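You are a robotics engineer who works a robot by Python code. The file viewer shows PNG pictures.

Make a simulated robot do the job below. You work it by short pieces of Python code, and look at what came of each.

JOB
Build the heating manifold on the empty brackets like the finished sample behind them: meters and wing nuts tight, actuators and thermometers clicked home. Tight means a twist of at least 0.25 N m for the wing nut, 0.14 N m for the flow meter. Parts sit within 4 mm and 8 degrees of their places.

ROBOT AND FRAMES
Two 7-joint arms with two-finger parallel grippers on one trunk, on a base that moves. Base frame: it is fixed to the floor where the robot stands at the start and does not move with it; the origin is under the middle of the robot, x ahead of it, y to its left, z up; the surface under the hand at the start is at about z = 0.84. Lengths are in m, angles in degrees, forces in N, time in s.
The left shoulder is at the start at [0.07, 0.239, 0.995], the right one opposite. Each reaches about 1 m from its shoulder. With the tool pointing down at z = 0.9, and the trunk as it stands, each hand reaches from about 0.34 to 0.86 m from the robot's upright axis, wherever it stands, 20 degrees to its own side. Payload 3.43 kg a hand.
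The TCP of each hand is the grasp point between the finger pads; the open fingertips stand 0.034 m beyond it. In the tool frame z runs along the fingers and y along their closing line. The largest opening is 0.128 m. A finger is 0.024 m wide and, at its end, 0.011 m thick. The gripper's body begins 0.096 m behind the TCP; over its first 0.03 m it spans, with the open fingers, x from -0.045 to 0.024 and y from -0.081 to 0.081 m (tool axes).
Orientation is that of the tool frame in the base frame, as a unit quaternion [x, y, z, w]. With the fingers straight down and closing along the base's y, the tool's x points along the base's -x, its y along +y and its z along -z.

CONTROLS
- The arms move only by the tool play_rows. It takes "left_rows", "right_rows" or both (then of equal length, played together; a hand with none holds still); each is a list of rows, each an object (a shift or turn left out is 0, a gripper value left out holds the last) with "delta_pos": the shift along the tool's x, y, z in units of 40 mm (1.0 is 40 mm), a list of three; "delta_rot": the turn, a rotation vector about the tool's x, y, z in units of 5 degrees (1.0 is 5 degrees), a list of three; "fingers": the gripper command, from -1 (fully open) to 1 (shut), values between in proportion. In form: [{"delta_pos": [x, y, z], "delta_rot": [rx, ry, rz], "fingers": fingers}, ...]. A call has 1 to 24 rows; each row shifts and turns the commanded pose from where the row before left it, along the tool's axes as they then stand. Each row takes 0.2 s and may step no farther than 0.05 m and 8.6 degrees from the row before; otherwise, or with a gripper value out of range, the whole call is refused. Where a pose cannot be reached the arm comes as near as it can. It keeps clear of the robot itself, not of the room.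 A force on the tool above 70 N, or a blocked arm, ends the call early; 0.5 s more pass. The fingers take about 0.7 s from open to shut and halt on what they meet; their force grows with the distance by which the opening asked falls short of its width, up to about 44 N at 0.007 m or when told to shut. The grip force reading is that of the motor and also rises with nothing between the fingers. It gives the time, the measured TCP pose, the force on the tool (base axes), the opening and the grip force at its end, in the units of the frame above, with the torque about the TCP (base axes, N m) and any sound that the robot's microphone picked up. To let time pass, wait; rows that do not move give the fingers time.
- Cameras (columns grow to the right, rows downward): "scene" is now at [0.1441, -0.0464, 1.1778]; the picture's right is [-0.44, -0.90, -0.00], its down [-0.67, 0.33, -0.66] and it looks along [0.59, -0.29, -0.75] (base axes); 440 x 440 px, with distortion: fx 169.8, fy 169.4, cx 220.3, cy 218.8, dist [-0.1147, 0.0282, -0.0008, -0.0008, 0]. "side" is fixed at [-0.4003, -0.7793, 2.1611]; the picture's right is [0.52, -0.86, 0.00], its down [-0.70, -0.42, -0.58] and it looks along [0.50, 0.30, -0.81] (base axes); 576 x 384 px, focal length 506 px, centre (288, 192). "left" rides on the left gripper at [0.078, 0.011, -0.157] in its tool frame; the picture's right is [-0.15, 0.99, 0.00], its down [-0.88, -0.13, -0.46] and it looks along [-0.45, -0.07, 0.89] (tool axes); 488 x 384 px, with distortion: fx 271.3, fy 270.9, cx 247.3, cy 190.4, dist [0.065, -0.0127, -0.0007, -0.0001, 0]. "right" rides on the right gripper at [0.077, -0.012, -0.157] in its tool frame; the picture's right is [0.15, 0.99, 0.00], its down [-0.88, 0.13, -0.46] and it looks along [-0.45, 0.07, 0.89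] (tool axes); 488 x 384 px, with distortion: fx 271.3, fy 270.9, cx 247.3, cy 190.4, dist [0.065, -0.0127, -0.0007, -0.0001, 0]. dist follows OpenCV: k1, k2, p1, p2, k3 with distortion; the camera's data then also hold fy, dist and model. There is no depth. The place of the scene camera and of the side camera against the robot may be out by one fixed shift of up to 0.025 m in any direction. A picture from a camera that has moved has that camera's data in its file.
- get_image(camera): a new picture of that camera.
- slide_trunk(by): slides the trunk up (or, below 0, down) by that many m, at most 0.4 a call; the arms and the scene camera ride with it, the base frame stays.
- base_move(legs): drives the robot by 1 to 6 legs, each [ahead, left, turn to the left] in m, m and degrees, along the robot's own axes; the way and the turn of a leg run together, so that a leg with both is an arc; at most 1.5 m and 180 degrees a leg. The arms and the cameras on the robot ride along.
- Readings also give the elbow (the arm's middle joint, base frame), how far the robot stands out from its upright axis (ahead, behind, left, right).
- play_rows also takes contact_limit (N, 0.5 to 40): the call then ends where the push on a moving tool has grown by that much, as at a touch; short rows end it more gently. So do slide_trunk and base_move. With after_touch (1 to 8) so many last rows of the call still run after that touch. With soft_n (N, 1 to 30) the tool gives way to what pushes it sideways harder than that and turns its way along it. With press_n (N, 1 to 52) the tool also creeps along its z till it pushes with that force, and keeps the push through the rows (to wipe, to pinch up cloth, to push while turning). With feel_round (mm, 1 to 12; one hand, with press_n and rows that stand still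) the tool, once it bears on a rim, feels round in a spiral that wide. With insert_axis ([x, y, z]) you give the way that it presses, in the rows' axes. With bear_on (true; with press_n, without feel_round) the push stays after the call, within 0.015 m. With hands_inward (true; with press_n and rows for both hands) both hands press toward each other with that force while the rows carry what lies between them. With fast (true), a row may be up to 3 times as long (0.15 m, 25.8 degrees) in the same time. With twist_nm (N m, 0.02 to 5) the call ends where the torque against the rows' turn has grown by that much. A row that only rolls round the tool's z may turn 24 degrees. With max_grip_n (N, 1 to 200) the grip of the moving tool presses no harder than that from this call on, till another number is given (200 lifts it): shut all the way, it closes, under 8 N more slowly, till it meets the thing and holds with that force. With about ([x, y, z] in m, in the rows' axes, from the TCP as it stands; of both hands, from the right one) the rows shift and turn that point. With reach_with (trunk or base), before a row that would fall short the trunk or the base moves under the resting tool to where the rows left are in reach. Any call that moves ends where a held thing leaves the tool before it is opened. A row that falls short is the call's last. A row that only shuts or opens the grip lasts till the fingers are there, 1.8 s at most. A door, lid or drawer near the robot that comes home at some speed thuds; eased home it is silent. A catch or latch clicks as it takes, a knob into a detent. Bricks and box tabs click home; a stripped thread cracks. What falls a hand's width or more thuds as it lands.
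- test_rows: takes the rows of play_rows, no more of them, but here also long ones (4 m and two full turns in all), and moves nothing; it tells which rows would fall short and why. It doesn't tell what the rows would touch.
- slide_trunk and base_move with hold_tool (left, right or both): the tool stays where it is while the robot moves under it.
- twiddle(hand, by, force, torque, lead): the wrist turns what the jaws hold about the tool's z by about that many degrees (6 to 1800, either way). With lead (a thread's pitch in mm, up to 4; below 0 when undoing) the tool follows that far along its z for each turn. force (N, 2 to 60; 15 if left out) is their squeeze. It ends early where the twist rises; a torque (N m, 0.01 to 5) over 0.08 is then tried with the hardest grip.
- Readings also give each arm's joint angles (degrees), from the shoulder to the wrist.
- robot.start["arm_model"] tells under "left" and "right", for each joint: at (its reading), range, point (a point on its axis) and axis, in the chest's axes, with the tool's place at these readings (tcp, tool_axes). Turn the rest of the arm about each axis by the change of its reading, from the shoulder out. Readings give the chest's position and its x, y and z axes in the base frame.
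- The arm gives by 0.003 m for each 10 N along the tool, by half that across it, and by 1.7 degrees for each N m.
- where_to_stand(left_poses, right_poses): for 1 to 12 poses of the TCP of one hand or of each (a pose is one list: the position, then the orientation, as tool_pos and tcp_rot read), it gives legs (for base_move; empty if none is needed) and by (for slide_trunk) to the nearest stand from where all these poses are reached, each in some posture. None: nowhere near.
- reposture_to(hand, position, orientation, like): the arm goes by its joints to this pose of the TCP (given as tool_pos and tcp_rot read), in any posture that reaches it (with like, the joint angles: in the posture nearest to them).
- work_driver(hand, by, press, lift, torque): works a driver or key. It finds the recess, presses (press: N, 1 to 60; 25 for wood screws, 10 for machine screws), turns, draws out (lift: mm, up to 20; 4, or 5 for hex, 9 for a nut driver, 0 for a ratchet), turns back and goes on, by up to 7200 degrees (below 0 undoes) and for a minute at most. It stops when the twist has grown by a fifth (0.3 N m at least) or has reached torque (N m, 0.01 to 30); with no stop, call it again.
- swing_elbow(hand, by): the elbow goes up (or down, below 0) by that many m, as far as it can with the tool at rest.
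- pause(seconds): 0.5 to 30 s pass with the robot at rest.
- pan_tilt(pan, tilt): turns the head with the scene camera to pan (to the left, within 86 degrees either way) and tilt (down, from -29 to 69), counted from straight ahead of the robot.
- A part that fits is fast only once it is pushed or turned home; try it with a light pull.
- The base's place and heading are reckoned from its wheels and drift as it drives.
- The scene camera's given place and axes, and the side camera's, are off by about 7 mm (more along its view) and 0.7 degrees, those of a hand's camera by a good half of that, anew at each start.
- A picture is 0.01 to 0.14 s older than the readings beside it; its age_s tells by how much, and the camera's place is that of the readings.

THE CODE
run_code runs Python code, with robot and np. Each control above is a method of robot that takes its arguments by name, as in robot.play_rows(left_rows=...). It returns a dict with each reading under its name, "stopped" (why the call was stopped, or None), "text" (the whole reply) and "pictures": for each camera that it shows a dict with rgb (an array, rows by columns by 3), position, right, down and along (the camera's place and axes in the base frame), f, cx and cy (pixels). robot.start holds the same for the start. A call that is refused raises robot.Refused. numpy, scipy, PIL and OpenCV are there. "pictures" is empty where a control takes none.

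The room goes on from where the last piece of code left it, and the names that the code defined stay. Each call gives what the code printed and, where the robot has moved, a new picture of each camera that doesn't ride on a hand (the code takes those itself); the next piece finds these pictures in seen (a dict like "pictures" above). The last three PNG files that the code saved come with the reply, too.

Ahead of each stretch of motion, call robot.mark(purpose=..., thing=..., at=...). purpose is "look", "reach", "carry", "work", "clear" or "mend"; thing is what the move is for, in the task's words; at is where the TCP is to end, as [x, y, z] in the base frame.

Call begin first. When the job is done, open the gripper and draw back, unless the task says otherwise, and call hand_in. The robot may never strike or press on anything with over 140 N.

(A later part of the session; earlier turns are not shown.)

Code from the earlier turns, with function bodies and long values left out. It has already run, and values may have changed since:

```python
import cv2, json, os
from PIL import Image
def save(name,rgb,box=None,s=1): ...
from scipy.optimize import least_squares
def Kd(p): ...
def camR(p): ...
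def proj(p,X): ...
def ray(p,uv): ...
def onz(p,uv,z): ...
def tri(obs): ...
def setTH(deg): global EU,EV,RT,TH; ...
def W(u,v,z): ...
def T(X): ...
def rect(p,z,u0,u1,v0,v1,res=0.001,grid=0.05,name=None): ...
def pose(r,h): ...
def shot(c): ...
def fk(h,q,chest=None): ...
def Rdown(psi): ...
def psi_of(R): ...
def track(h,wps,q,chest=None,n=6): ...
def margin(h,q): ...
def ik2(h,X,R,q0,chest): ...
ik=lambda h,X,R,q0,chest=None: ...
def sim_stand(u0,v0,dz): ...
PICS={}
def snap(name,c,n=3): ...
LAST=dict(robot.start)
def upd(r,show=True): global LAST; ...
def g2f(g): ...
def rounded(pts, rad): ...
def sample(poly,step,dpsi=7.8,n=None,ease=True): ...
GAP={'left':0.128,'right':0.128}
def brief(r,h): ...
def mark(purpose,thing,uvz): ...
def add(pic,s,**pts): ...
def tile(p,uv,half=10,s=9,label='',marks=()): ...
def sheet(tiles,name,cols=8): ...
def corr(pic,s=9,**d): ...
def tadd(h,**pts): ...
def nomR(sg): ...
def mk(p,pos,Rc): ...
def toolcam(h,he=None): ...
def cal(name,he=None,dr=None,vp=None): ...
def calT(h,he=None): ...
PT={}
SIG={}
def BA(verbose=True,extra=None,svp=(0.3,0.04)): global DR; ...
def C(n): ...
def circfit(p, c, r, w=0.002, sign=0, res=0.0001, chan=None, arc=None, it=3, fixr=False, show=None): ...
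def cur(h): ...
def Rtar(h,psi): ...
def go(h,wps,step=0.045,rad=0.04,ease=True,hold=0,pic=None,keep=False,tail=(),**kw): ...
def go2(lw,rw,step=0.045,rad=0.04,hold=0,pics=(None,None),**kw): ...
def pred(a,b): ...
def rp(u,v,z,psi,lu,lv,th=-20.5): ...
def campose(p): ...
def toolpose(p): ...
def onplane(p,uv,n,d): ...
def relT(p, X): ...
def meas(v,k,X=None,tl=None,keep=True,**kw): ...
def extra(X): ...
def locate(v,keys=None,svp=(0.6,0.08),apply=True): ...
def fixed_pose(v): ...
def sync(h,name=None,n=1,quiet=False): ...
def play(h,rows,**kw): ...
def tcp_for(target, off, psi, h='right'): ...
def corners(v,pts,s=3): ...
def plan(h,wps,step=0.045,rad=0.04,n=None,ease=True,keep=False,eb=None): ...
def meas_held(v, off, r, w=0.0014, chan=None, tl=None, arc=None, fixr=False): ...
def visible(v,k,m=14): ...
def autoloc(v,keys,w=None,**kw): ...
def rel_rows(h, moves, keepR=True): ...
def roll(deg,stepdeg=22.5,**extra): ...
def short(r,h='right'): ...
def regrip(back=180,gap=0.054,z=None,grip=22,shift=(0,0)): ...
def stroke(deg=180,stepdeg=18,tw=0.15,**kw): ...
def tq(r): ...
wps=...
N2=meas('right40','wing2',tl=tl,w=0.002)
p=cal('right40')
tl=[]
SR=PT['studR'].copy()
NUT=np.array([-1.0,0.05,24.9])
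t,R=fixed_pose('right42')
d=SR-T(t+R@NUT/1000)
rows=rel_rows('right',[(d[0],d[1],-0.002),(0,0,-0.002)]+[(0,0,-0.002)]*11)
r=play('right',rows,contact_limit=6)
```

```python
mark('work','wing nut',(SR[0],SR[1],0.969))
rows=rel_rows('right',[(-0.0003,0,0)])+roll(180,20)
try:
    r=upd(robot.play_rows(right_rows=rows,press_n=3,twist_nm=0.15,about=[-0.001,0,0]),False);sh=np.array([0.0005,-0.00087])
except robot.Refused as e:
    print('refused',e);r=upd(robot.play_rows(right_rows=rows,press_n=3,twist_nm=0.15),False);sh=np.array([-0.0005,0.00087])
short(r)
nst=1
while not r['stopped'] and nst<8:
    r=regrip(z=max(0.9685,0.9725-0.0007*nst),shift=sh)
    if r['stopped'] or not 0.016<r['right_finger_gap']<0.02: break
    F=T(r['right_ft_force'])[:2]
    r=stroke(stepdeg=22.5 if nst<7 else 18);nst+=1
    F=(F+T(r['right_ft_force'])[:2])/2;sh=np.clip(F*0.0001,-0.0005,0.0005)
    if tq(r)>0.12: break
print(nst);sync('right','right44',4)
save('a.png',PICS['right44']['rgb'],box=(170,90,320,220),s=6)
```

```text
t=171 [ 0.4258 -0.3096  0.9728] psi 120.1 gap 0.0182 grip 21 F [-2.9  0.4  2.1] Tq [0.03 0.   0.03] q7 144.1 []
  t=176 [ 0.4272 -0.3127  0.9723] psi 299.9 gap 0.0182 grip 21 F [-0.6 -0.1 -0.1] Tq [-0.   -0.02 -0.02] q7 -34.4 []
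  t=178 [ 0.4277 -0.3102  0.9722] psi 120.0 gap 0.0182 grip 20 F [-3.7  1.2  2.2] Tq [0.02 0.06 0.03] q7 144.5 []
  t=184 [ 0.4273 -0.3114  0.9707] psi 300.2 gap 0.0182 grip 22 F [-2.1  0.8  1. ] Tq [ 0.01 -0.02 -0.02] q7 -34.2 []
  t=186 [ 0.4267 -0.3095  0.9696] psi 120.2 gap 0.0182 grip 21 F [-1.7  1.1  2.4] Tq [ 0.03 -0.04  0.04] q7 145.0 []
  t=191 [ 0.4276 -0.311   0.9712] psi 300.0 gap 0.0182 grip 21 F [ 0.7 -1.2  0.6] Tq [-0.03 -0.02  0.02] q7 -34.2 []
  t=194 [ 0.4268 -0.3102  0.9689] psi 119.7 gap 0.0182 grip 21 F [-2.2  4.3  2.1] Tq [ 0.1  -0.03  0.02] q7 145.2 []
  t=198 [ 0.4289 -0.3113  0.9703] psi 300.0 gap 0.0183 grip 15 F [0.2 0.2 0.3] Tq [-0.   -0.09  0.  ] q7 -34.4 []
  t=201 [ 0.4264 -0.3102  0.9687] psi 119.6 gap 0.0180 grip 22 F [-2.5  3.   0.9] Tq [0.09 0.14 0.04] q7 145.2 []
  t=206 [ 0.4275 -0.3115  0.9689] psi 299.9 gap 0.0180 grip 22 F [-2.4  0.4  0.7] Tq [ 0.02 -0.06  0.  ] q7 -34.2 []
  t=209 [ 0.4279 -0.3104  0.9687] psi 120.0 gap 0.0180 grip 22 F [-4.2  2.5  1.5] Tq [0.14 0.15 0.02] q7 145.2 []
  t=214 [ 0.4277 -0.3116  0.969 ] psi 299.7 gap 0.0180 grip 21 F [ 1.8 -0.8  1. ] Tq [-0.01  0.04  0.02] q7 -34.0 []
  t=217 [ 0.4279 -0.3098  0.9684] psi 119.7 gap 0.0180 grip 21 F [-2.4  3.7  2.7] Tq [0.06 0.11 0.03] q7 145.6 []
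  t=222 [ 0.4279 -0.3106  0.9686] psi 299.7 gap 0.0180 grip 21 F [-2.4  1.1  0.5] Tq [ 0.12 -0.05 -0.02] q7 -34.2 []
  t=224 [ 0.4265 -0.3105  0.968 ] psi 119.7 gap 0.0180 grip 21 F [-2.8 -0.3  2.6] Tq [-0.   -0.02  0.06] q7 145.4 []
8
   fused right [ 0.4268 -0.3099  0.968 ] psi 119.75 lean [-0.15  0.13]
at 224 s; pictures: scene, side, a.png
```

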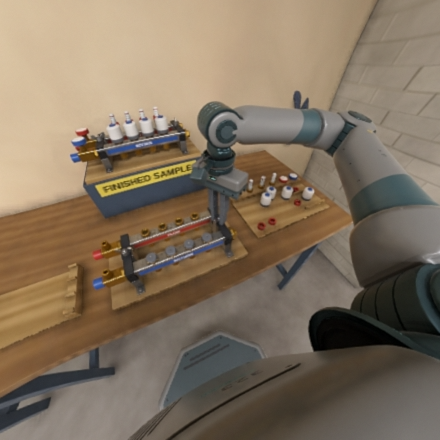

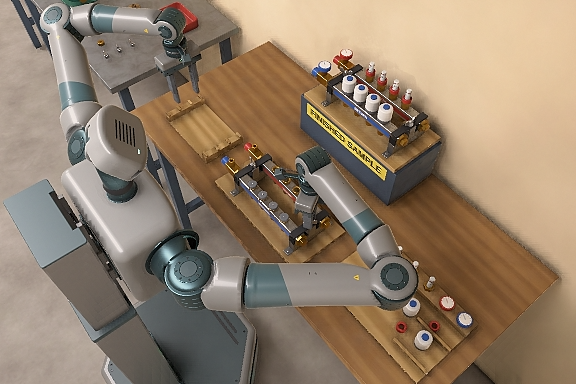

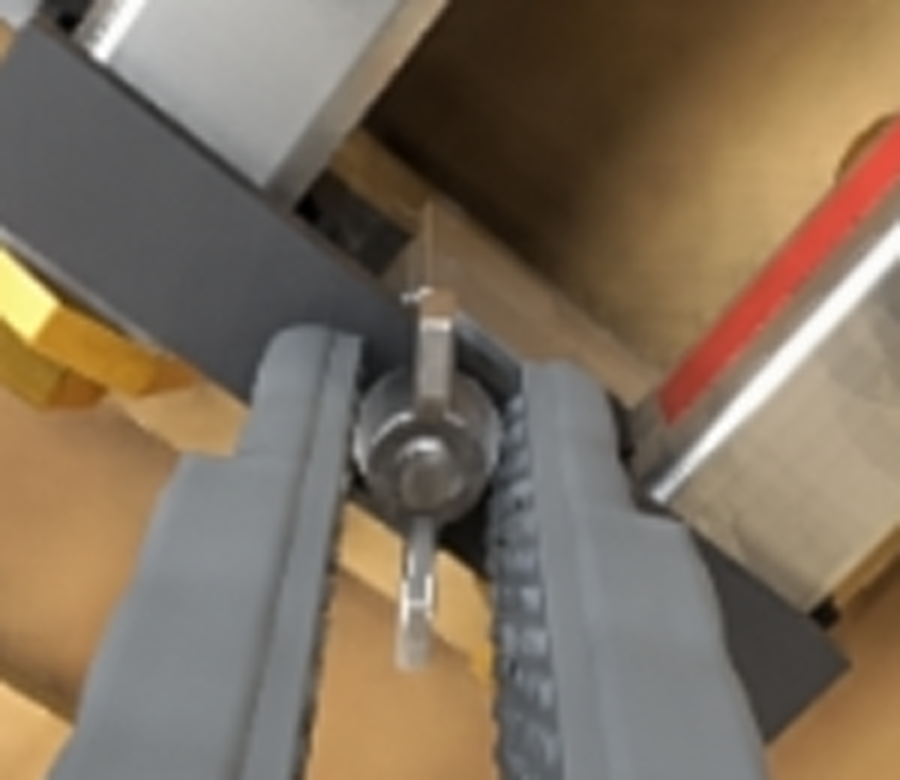

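```python
r=regrip(z=0.9682,shift=(-0.0002,0),grip=200)
r=upd(robot.play_rows(right_rows=roll(60,2.5),twist_nm=0.33),False);short(r)
sync('right','right45',4)
save('a.png',PICS['right45']['rgb'],box=(170,90,320,220),s=6)
```

```text
t=228 [ 0.4267 -0.3108  0.9678] psi 299.9 gap 0.0176 grip 44 F [ 1.5 -0.7  1.8] Tq [-0.03 -0.01  0.  ] q7 -33.8 []
  t=234 [ 0.4266 -0.3109  0.9678] psi 250.6 gap 0.0166 grip 44 F [-0.6  0.2 -0.2] Tq [ 0.05  0.12 -0.07] q7 15.3 ['stopped in row 21 (right hand): the torque grew by the amount asked; the commanded pose is now the measured one']
   fused right [ 0.4269 -0.3104  0.9677] psi 250.51 lean [-0.17  0.03]
at 234 s; pictures: scene, side, a.png
```

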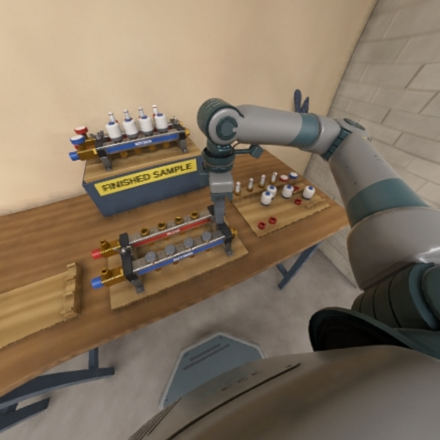

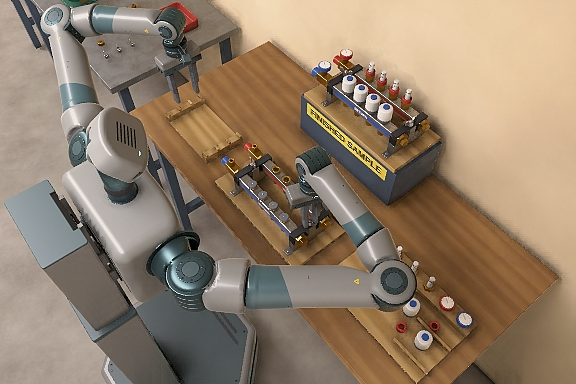

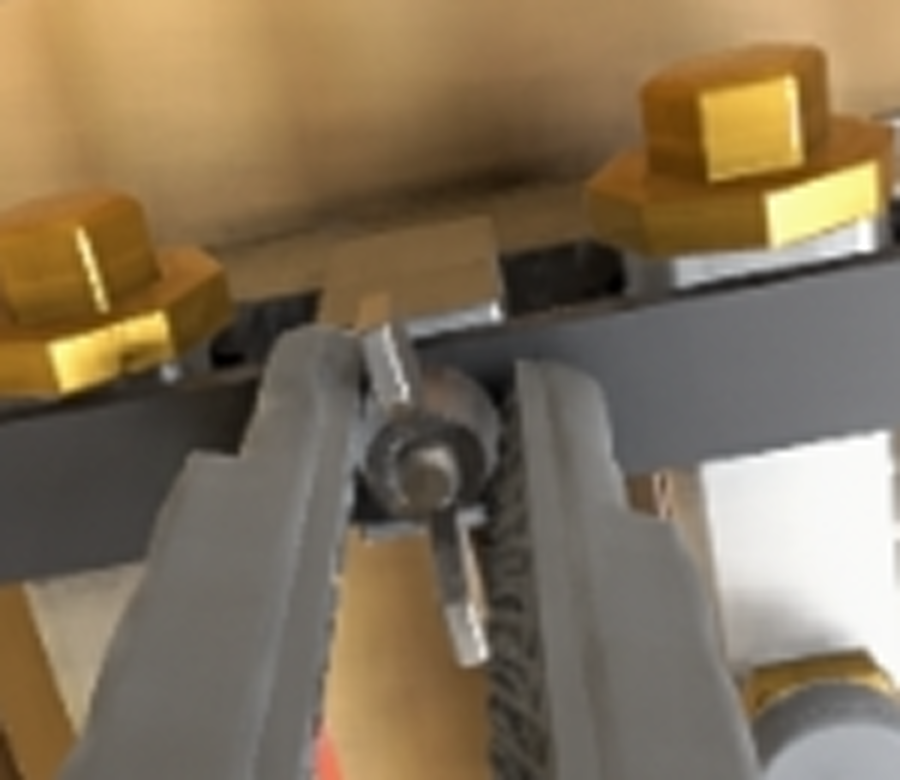

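```python
r=upd(robot.play_rows(right_rows=roll(3.0,1.0),twist_nm=0.55),False);short(r)
```

```text
t=235 [ 0.4266 -0.3109  0.9678] psi 248.4 gap 0.0166 grip 44 F [1.6 0.1 1.6] Tq [-0.02  0.06  0.3 ] q7 17.4 []
at 235 s; pictures: scene, side
```

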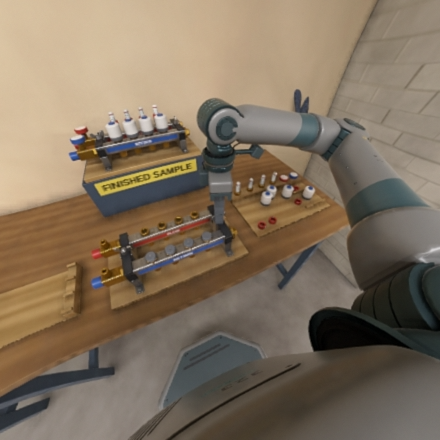

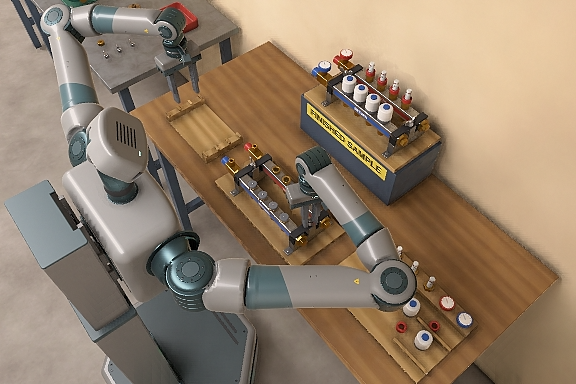

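```python
r=upd(robot.play_rows(right_rows=roll(6.0,1.0),twist_nm=0.2),False);short(r)
sync('right','right46',4)
save('a.png',PICS['right46']['rgb'],box=(170,90,320,220),s=6)
```

```text
t=237 [ 0.4266 -0.3108  0.9678] psi 245.5 gap 0.0167 grip 44 F [-0.6  0.2  0.2] Tq [-0.02  0.02 -0.07] q7 20.3 ['stopped in row 4 (right hand): the torque grew by the amount asked; the commanded pose is now the measured one']
   fused right [ 0.427  -0.3109  0.9678] psi 245.52 lean [-0.19 -0.09]
at 237 s; pictures: scene, side, a.png
```

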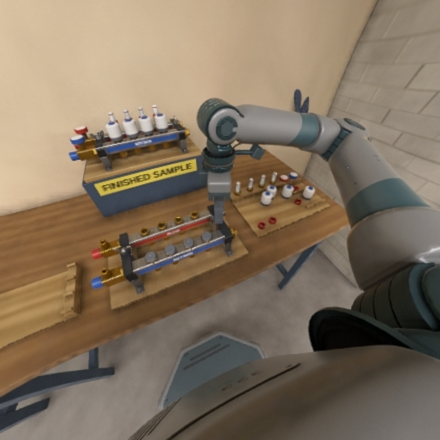

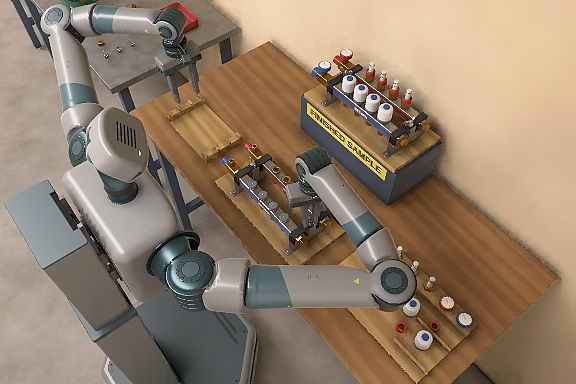

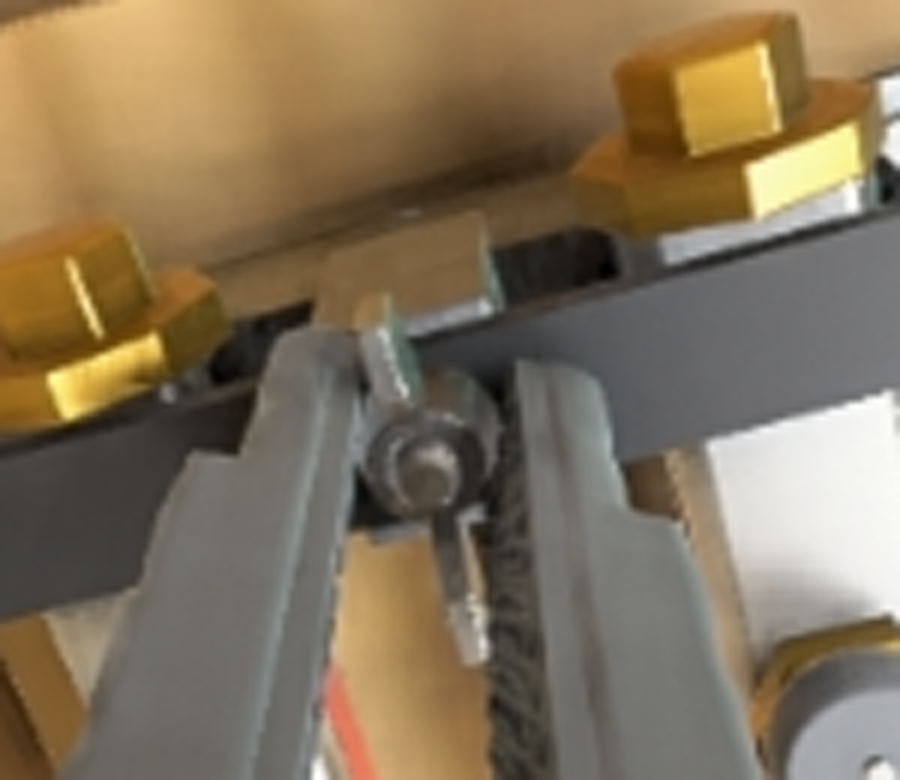

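```python
mark('clear','wing nut',(0.43,-0.32,1.02))
r=upd(robot.play_rows(right_rows=[{'fingers':g2f(0.04)}]),False);short(r);GAP['right']=0.04
BA(extra=extra,verbose=False,svp=(0.55,0.07));print({k:PT[k].round(4) for k in PT if k[0] in 'mRBt'})
def draw(p,polys,box,s=6,name=None):
    im=cv2.resize(p['rgb'][box[1]:box[3],box[0]:box[2]],None,fx=s,fy=s,interpolation=cv2.INTER_CUBIC).copy()
    for pts,col in polys:
        uv=(proj(p,np.array(pts)@RT.T)-np.array(box[:2])+0.5)*s-0.5
        cv2.polylines(im,[(uv*16).round().astype(np.int32)],True,col,1,cv2.LINE_AA,4)
    if name: Image.fromarray(im).save(name)
    return im
def ngon(c,r,z,n=48,a0=0): return [(c[0]+r*np.cos(a),c[1]+r*np.sin(a),z) for a in np.radians(a0)+np.arange(n)*2*np.pi/n]
def metermodel(c,zr=0.859,zh=0.867,af=0.026): return [(ngon(c,af/2/np.cos(np.pi/6),zr,6),(0,255,0)),(ngon(c,af/2/np.cos(np.pi/6),zh,6),(255,0,255)),(ngon(c,0.0075,zh),(0,0,255)),(ngon(c,0.0075,0.912),(0,0,255))]
draw(C('right14'),metermodel(PT['m2'])+metermodel(PT['m3']),(0,25,120,200),6,'a.png')
draw(C('right28'),metermodel(PT['m1'])+metermodel(PT['m2'])+metermodel(PT['m3']),(300,10,488,260),5,'b.png')
```

```text
t=237 [ 0.4267 -0.3107  0.9679] psi 246.1 gap 0.0393 grip 0 F [0.6 1.4 0.7] Tq [ 0.02 -0.02  0.  ] q7 19.7 []
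rms 0.209
HE L [ 3.93 -1.11 -3.2  -0.01 -0.38  0.35] [0.38 0.23 1.08 0.05 0.08 0.05]
HE R [-2.79  3.61 -1.02 -0.32 -0.05 -0.48] [0.36 0.18 1.08 0.04 0.08 0.04]
drift [ 0.72 -0.2  -0.6 ] g [  23.13 -103.37   53.35   29.25   -0.37    0.41    0.58]
big {('right0', 'boardFR'): array([-0., -1.]), ('right14', 'm2'): array([0.5, 0.7]), ('right28', 'm2'): array([ 0.9, -0.1]), ('left', 'fd'): array([-0.2,  1.6])}
{'RBfar': array([ 0.5059, -0.3105,  0.8596]), 'm1': array([ 0.5775, -0.4657,  0.9147]), 'm2': array([ 0.5777, -0.5258,  0.9146]), 'm3': array([ 0.5772, -0.5855,  0.9147]), 'RBnear': array([ 0.3493, -0.3104,  0.8596]), 'm4': array([ 0.5774, -0.6457,  0.9146]), 'thR': array([ 0.5771, -0.7113,  0.877 ]), 'R1': array([ 0.4724, -0.1002,  0.9367]), 'R2': array([ 0.4724, -0.1503,  0.9367]), 'B1': array([ 0.3817, -0.1018,  0.9434]), 'B2': array([ 0.3818, -0.1519,  0.9434]), 'B3': array([ 0.3819, -0.2021,  0.9434]), 'R3': array([ 0.4724, -0.2004,  0.9366]), 'Rp': array([0.4718, 0.0089, 0.948 ]), 'R4': array([ 0.4723, -0.2504,  0.9367]), 'B4': array([ 0.382 , -0.2521,  0.9434]), 'Bp': array([0.3816, 0.0072, 0.948 ])}
at 237 s; pictures: scene, side, a.png, b.png
```

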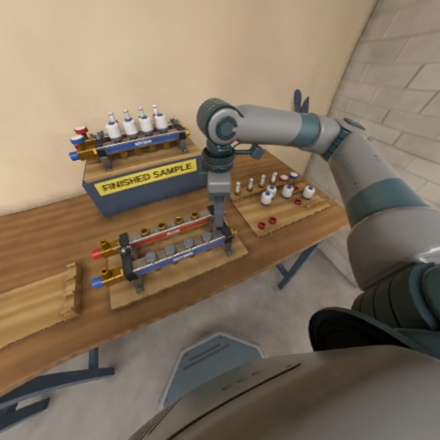

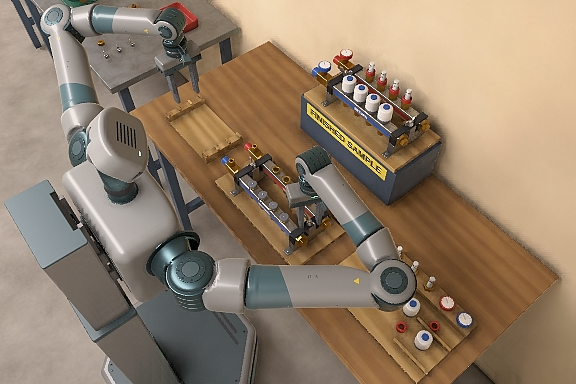

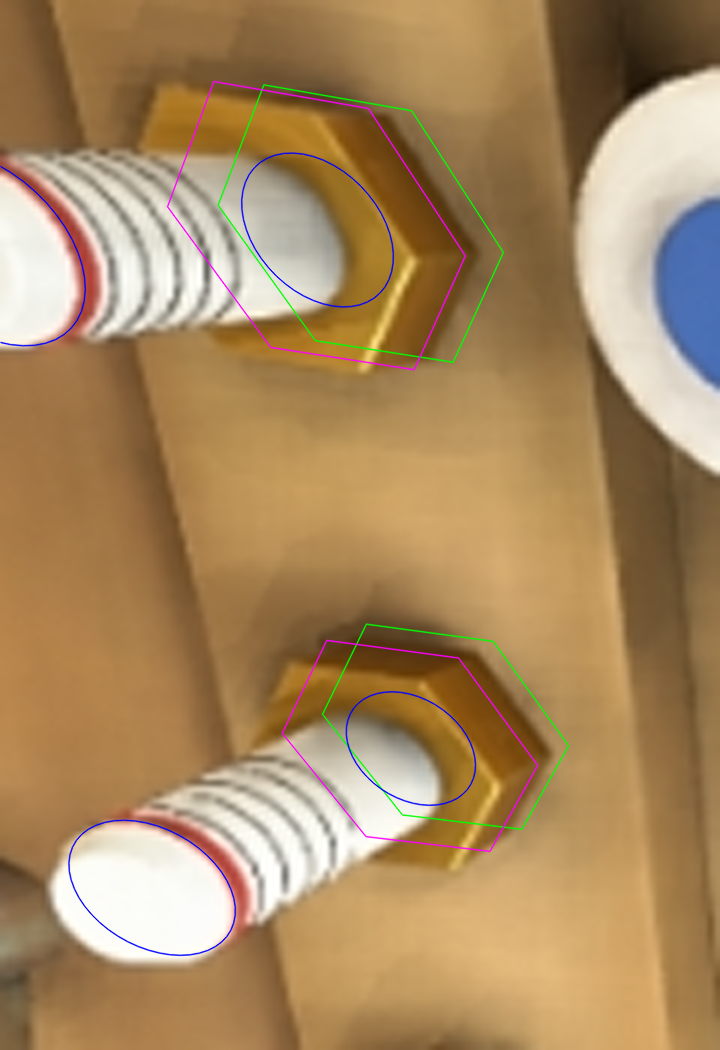

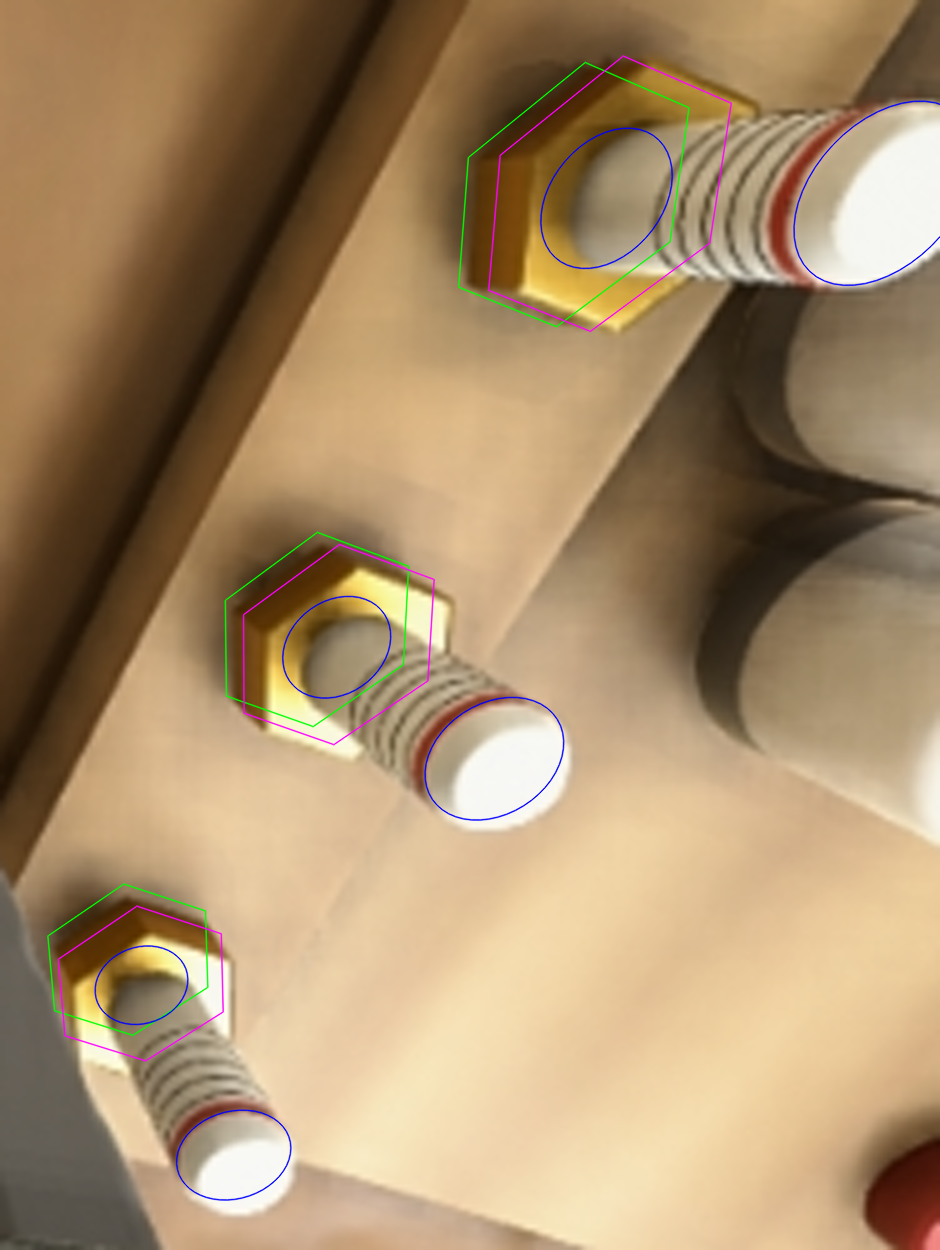

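```python
def metermodel(c,zr=0.864,zh=0.8755,af=0.025,a0=0): return [(ngon(c,af/2/np.cos(np.pi/6),zr,6,a0),(0,255,0)),(ngon(c,af/2/np.cos(np.pi/6),zh,6,a0),(255,0,255)),(ngon(c,0.0075,zh),(0,0,255)),(ngon(c,0.0075,zh+0.0375),(0,0,255))]
draw(C('right14'),metermodel(PT['m2'])+metermodel(PT['m3']),(0,25,120,200),5,'a.png')
M=PT['m1']
mark('reach','flow meter',(M[0],M[1],0.9005))
wps=[(None,None,1.015,246,0.04),(M[0],M[1],1.015,240,0.038),(M[0],M[1],0.925,240,0.038)]
r=go('right',wps,rad=0.035,pic='right47')
draw(cal('right47'),metermodel(PT['m1'])+metermodel(PT['m2']),(120,60,330,240),6,'b.png')
```

```text
right t=239.8 uvz [ 0.5756 -0.4661  0.9248] psi 239.9 lean(u,v) -0.1 0.2 gap 0.0388 grip 0.1 F(uvz) [-0.4  0.5 -0.3] Tq [ 0.03 -0.01  0.02] q [ 87  54 -81 101  90 -97 -13]
   >> right joints allow a turn about the tool's z of: [180.0, -150.0]
   fused right [ 0.5762 -0.4661  0.9245] psi 239.84 lean [-0.09  0.24]
at 240 s; pictures: scene, side, a.png, b.png
```

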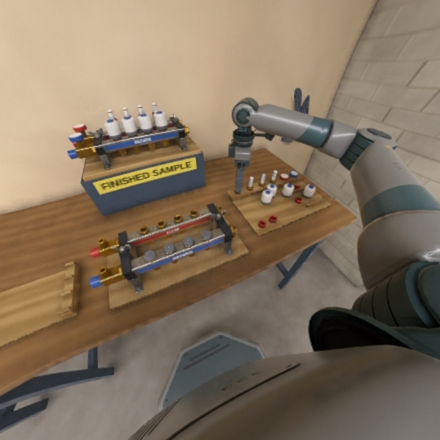

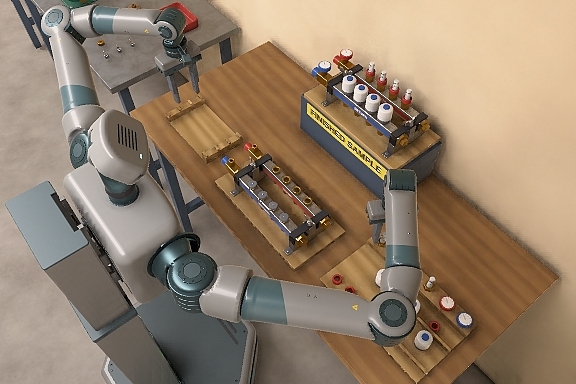

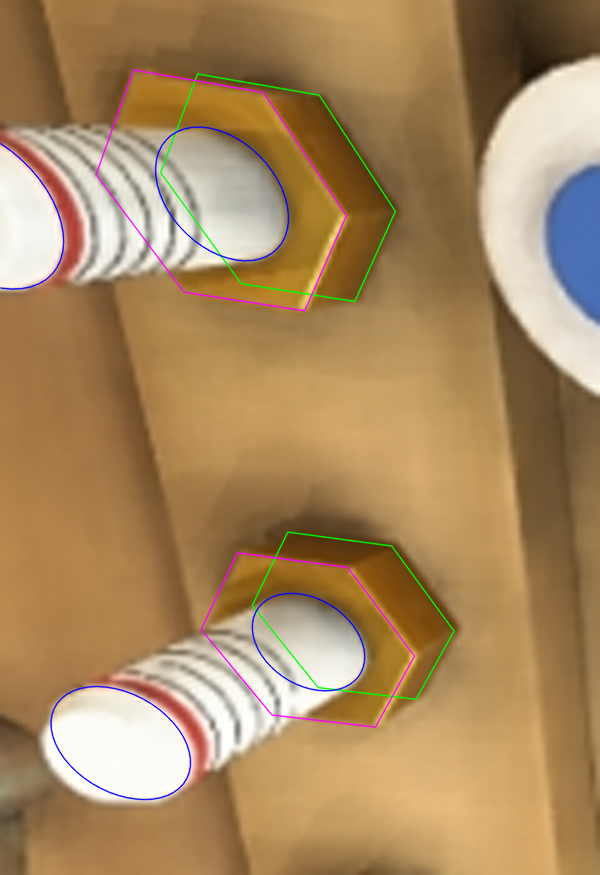

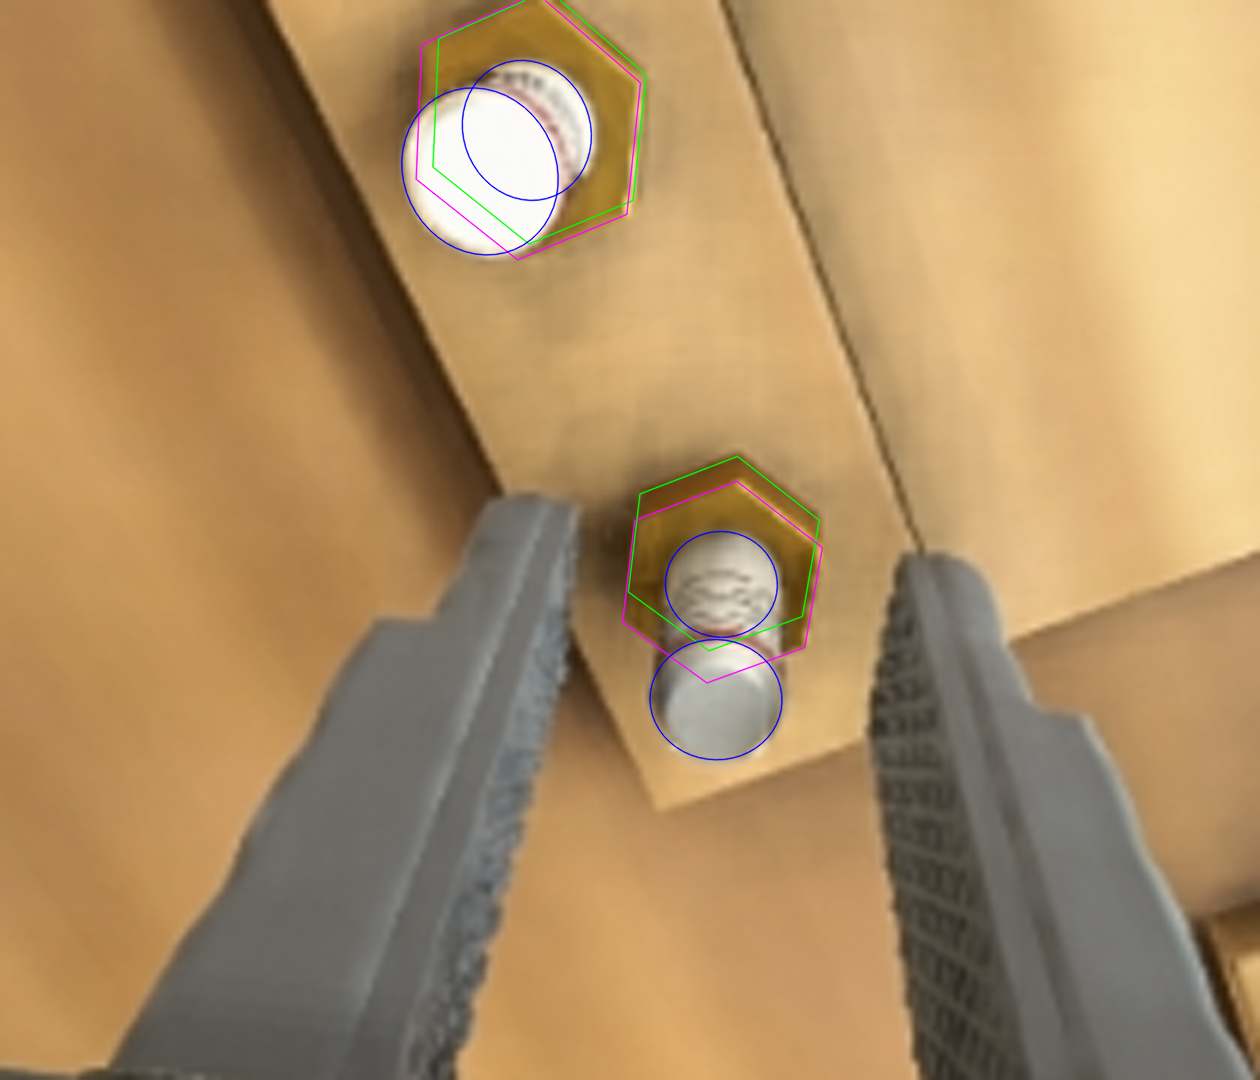

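```python
def edgefit(p,model,x0,scale,w=4.0,it=4,prior=None):
    # model(x) -> list of polylines (n x 3, base frame of p); fits x to the strongest colour edge across each
    from scipy.ndimage import gaussian_filter1d as gf
    lab=cv2.cvtColor(p['rgb'].astype(np.float32)/255,cv2.COLOR_RGB2Lab);x=np.array(x0,float);scale=np.array(scale,float)
    for k in range(it):
        L=[proj(p,l) for l in model(x)];pts=np.vstack(L)
        tn=np.vstack([np.gradient(l,axis=0) for l in L]);nr=np.c_[tn[:,1],-tn[:,0]];nr/=np.linalg.norm(nr,axis=1)[:,None]
        ss=np.arange(-w,w+1e-6,0.125);Q=(pts[:,None,:]+ss[None,:,None]*nr[:,None,:]).astype(np.float32)
        S=cv2.remap(lab,Q[...,0],Q[...,1],cv2.INTER_CUBIC);g=np.linalg.norm(gf(S,3,axis=1,order=1,mode='nearest'),axis=2)
        g2=g*np.exp(-0.5*(ss/(w*0.8))**2);j=g2.argmax(1);ok=(j>0)&(j<len(ss)-1);gm=g[np.arange(len(j)),j]
        wt=np.sqrt(gm/np.median(gm)).clip(0,1.2)*ok;tg=pts+ss[j][:,None]*nr
        def f(y):
            q=proj(p,np.vstack(model(y*scale)));r=wt*((q-tg)*nr).sum(1)
            return r if prior is None else np.r_[r,prior(y*scale)]
        s=least_squares(f,x/scale,loss='cauchy',f_scale=0.4);x=s.x*scale;w=max(1.5,w*0.65)
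    return x,np.median(np.abs(s.fun[:len(pts)][ok])),tg[ok]
def seg(a,b,n=8,t0=0.12,t1=0.88): return np.array(a)+np.linspace(t0,t1,n)[:,None]*(np.array(b)-np.array(a))
def arcT(c,r,z,a0,a1,n=24): a=np.radians(np.linspace(a0,a1,n));return np.c_[c[0]+r*np.cos(a),c[1]+r*np.sin(a),np.full(n,z)]
def meterT(zh):
    # tool frame, m: x = (hex x, hex y, top x, top y, yaw)
    def m(x):
        rr=0.0125/np.cos(np.pi/6);c=[np.array([x[0]+rr*np.cos(a),x[1]+rr*np.sin(a),zh]) for a in np.radians(x[4]+np.arange(6)*60.)]
        dz=np.array([0,0,0.0115])
        return [seg(c[5],c[0]),seg(c[0],c[1]),seg(c[5]+dz,c[0]+dz),seg(c[0]+dz,c[1]+dz),arcT(x[:2],0.0075,zh,-70,70,16),arcT(x[2:4],0.0075,zh-0.0375,95,265,24)]
    return m
def fitT(v,model,x0,scale,tl=None,half=34,ctr=None,**kw):
    p=dict(calT('right'));p['rgb']=PICS[v]['rgb'];x,e,tg=edgefit(p,model,x0,scale,**kw)
    if tl is not None:
        ctr=tg.mean(0) if ctr is None else ctr;s=max(2,int(240/half));im=tile(p,ctr,half=half,s=s,label=v+' e%.2f'%e,marks=tg)
        for l in model(x):
            q=(proj(p,l)-ctr)*s+half*s-0.5;cv2.polylines(im,[(q*16).round().astype(np.int32)],False,(0,255,255),1,cv2.LINE_AA,4)
        tl.append(cv2.resize(im,(480,480)))
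    return x,e
def fit_meter(v,zh,x0=(0,0),tl=None):
    x,e=fitT(v,meterT(zh),[x0[0],x0[1],x0[0],x0[1],0.],[.001,.001,.001,.001,3],tl,w=2.5)
    print('   meter',v,'hex',(x[:2]*1000).round(2),'top',(x[2:4]*1000).round(2),'yaw %.1f e %.2f'%(x[4],e));return x
tl=[];o=relT(PICS['right47'],(M[0],M[1],0.8755))/1000;x=fit_meter('right47',o[2],o[:2],tl);print(o)
t,R=toolpose(PICS['right47']);Mc=T(t+R@np.r_[x[:2],o[2]]);print(Mc)
assert np.linalg.norm(Mc[:2]-M[:2])<0.002
r=go('right',[(Mc[0],Mc[1],0.916,240,0.036),(Mc[0],Mc[1],0.901,240,0.034)],rad=0.003,step=0.008,hold=1,tail=[{'fingers':1.0}],max_grip_n=22,pic='right48')
ZH=cur('right')[2]-0.8755;MX=fit_meter('right48',ZH,tl=tl)
sheet(tl,'a.png',2)
```

```text
meter right47 hex [-0.55 -0.8 ] top [-1.18 -0.77] yaw -0.5 e 0.14
[-0.0009 -0.0011  0.049 ]
[ 0.5771 -0.4658  0.8755]
right t=241.7 uvz [ 0.5777 -0.4659  0.9008] psi 239.9 lean(u,v) 0.1 -0.1 gap 0.0243 grip 19.7 F(uvz) [ 0.7 -0.2 -0.1] Tq [ 0.02 -0.03  0.  ] q [ 85  54 -82 101  88 -95 -13]
   >> left_mean force: [-0.14, 0.09, 0.08]
   >> right_mean force: [-0.15, 0.16, -0.1]
   >> right joints allow a turn about the tool's z of: [180.0, -150.0]
   fused right [ 0.5783 -0.4654  0.9006] psi 239.94 lean [ 0.06 -0.07]
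   meter right48 hex [-0.02 -0.18] top [-0.78 -0.15] yaw 1.0 e 0.19
at 242 s; pictures: scene, side, a.png
```

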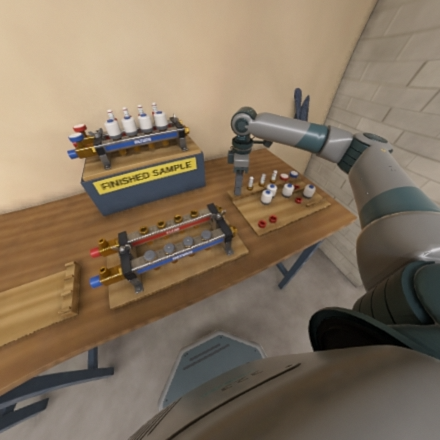

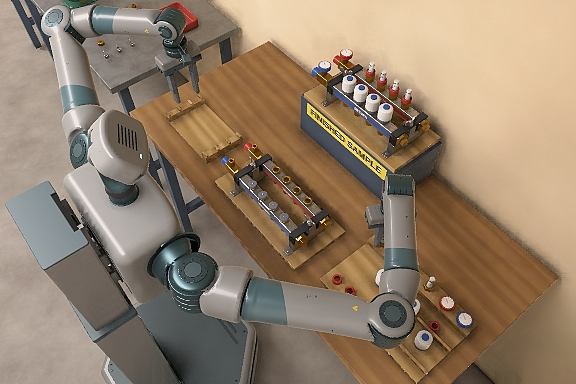

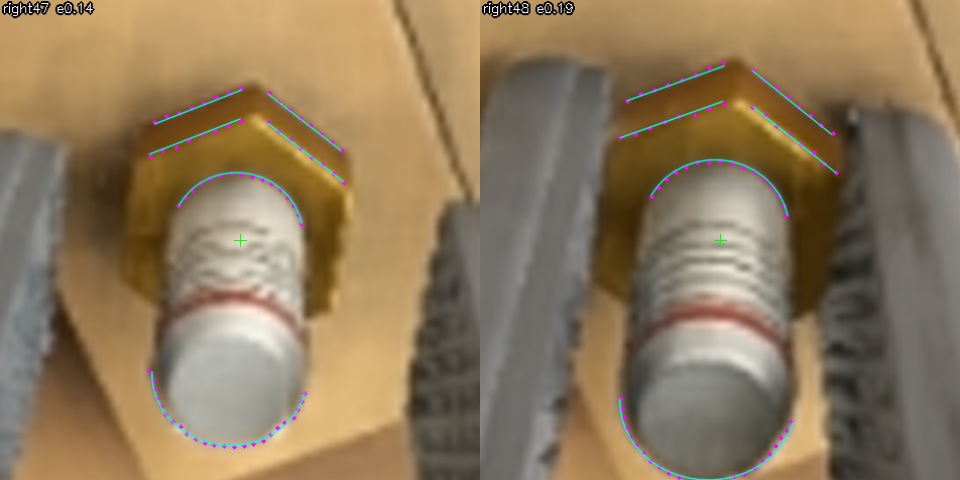

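```python
def carry_meter(k,psi,name):
    Pk=PT[k];c=cur('right')
    mark('carry','flow meter',(Pk[0],Pk[1],0.98))
    return go('right',[(None,None,1.02,c[3]),(Pk[0],Pk[1],1.03,psi),(Pk[0],Pk[1],0.997,psi)],rad=0.025,hold=1,pic=name)
r=carry_meter('R1',300,'right49')
tl=[];MX=fit_meter('right49',ZH,tl=tl);AX=np.r_[(MX[:2]+MX[2:4])/2*1000,50]
autoloc('right49',['R2','R3','B1','B2','B3','Rp','Bp'])
t,R=fixed_pose('right49');print('stub at',T(t+R@AX/1000),'port',PT['R1'])
sheet(tl,'a.png',1);save('b.png',PICS['right49']['rgb'],s=3)
sd=snap('side49','side');save('c.png',sd['rgb'],box=(230,120,330,220),s=8)
```

```text
right t=245.0 uvz [ 0.4716 -0.0994  0.9977] psi 300.2 lean(u,v) 0.2 -0.1 gap 0.0243 grip 19.4 F(uvz) [-0.  -0.8 -1.3] Tq [-0.01  0.02  0.01] q [ 97  14 -82 108  99 -98 -26]
   >> right joints allow a turn about the tool's z of: [200.0, -140.0]
   fused right [ 0.472  -0.0995  0.9974] psi 300.20 lean [ 0.21 -0.12]
   meter right49 hex [-0.   -0.19] top [-1.25 -0.24] yaw -0.9 e 0.12
     R2 d [-0.6 -0.1] r 8.7 e 0.12 
     R3 d [-0.6 -0.3] r 8.5 e 0.09 
     B1 d [-1.  -0.1] r 1.9 e 0.09 
     B2 d [-0.9 -0.1] r 1.8 e 0.08 
     B3 d [-1.2 -0.1] r 1.8 e 0.10 
   locate right49 ['R2', 'R3', 'B1', 'B2', 'B3'] shift uvz mm [ 0.54  0.13 -0.51] rot [ 0.   -0.01  0.01] maxres px 0.39
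stub at [ 0.4726 -0.0988  0.9469] port [ 0.4724 -0.1002  0.9367]
at 245 s; pictures: scene, side, a.png, b.png, c.png
```

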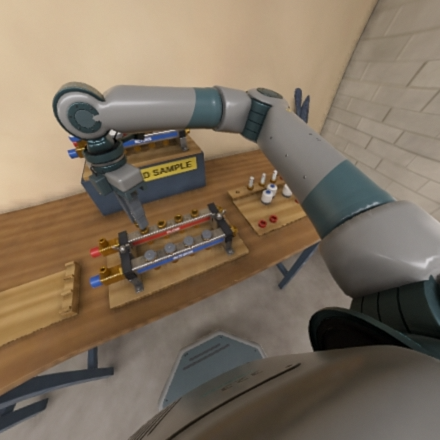

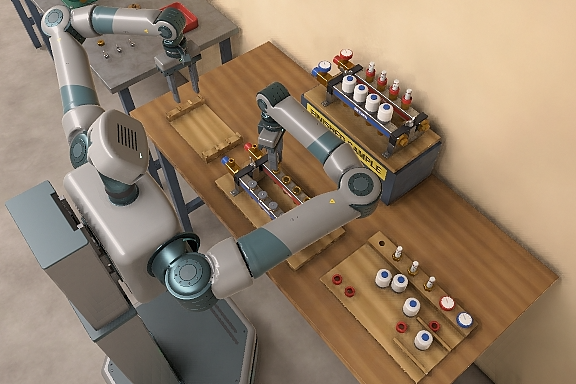

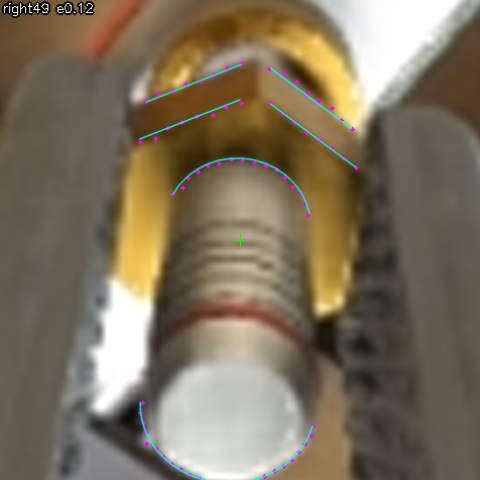

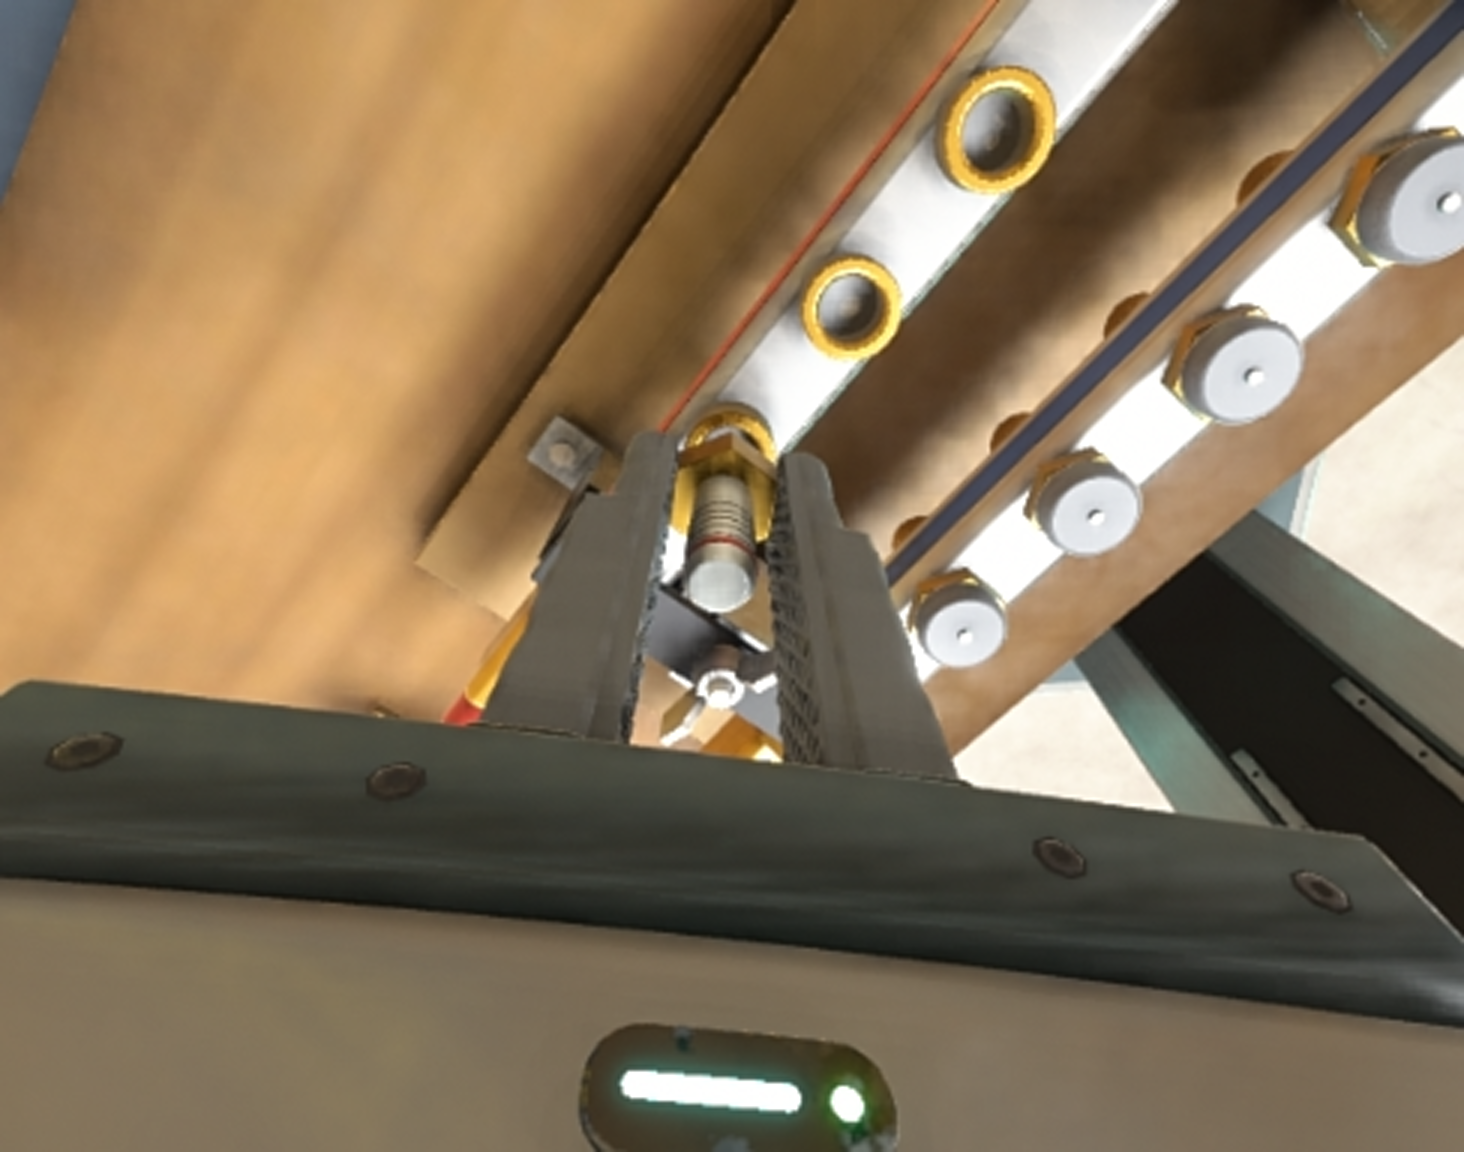

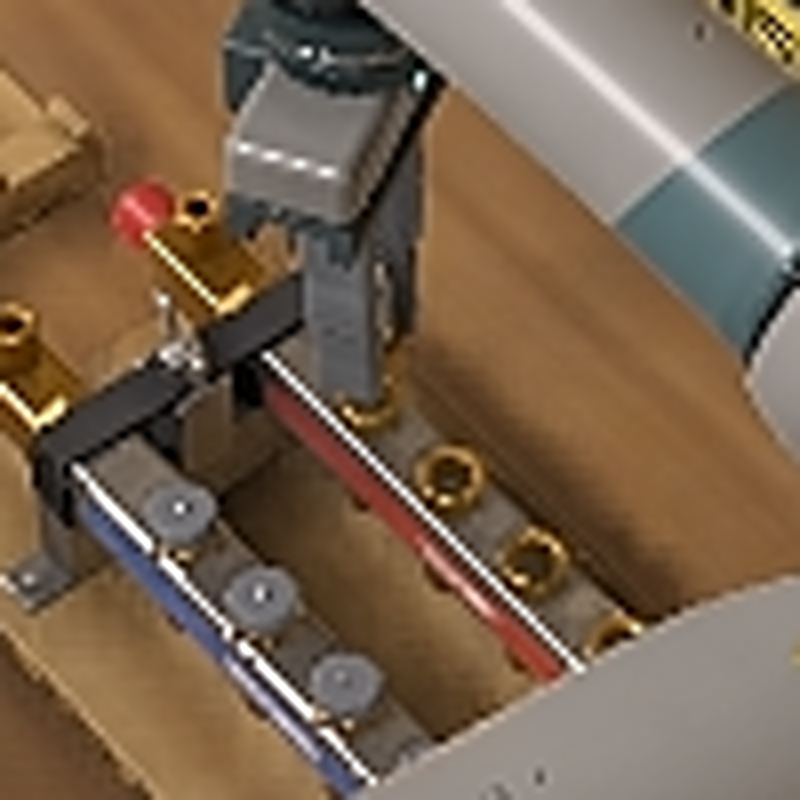

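```python
def lower_to(v,off,target,zend,lim=6,step=0.002,name=None,first=0.002):
    t,R=fixed_pose(v);d=np.array(target)-T(t+R@np.array(off)/1000);z=T(t)[2];print('   correction mm',(d[:2]*1000).round(1))
    assert np.linalg.norm(d[:2])<0.006
    n=min(22,int(np.ceil((z-first-zend)/step)))
    rows=rel_rows('right',[(d[0],d[1],-first/2),(0,0,-first/2)]+[(0,0,-(z-first-zend)/n)]*n)
    r=play('right',rows,contact_limit=lim);sync('right',name,4 if name else 1);return r
AX=np.array([MX[0]*1000-0.35,MX[1]*1000,50])
r=lower_to('right49',AX,PT['R1'],0.969,name='right50')
tl=[];MX=fit_meter('right50',ZH,tl=tl);sheet(tl,'a.png',1)
```

```text
correction mm [-0.3 -1.1]
right t=247.9 uvz [ 0.4706 -0.101   0.982 ] psi 300.1 lean(u,v) 0.1 0.1 gap 0.0243 grip 20.1 F(uvz) [2.4 2.4 0.6] Tq [ 0.03  0.02 -0.01] q [ 96  15 -82 109  98 -97 -25]
   >> right joints allow a turn about the tool's z of: [200.0, -140.0]
   >> stopped in row 12 (right hand): the force on the tool changed by as much as was asked; the commanded pose now lies on the row's line, as far along as the tool got
   STOPPED stopped in row 12 (right hand): the force on the tool changed by as much as was asked; the commanded pose now lies on the row's line, as far along as the tool got
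   fused right [ 0.4711 -0.1004  0.9819] psi 300.12 lean [0.13 0.08]
   meter right50 hex [ 0.08 -0.27] top [-1.12 -0.18] yaw -1.0 e 0.16
at 248 s; pictures: scene, side, a.png
```

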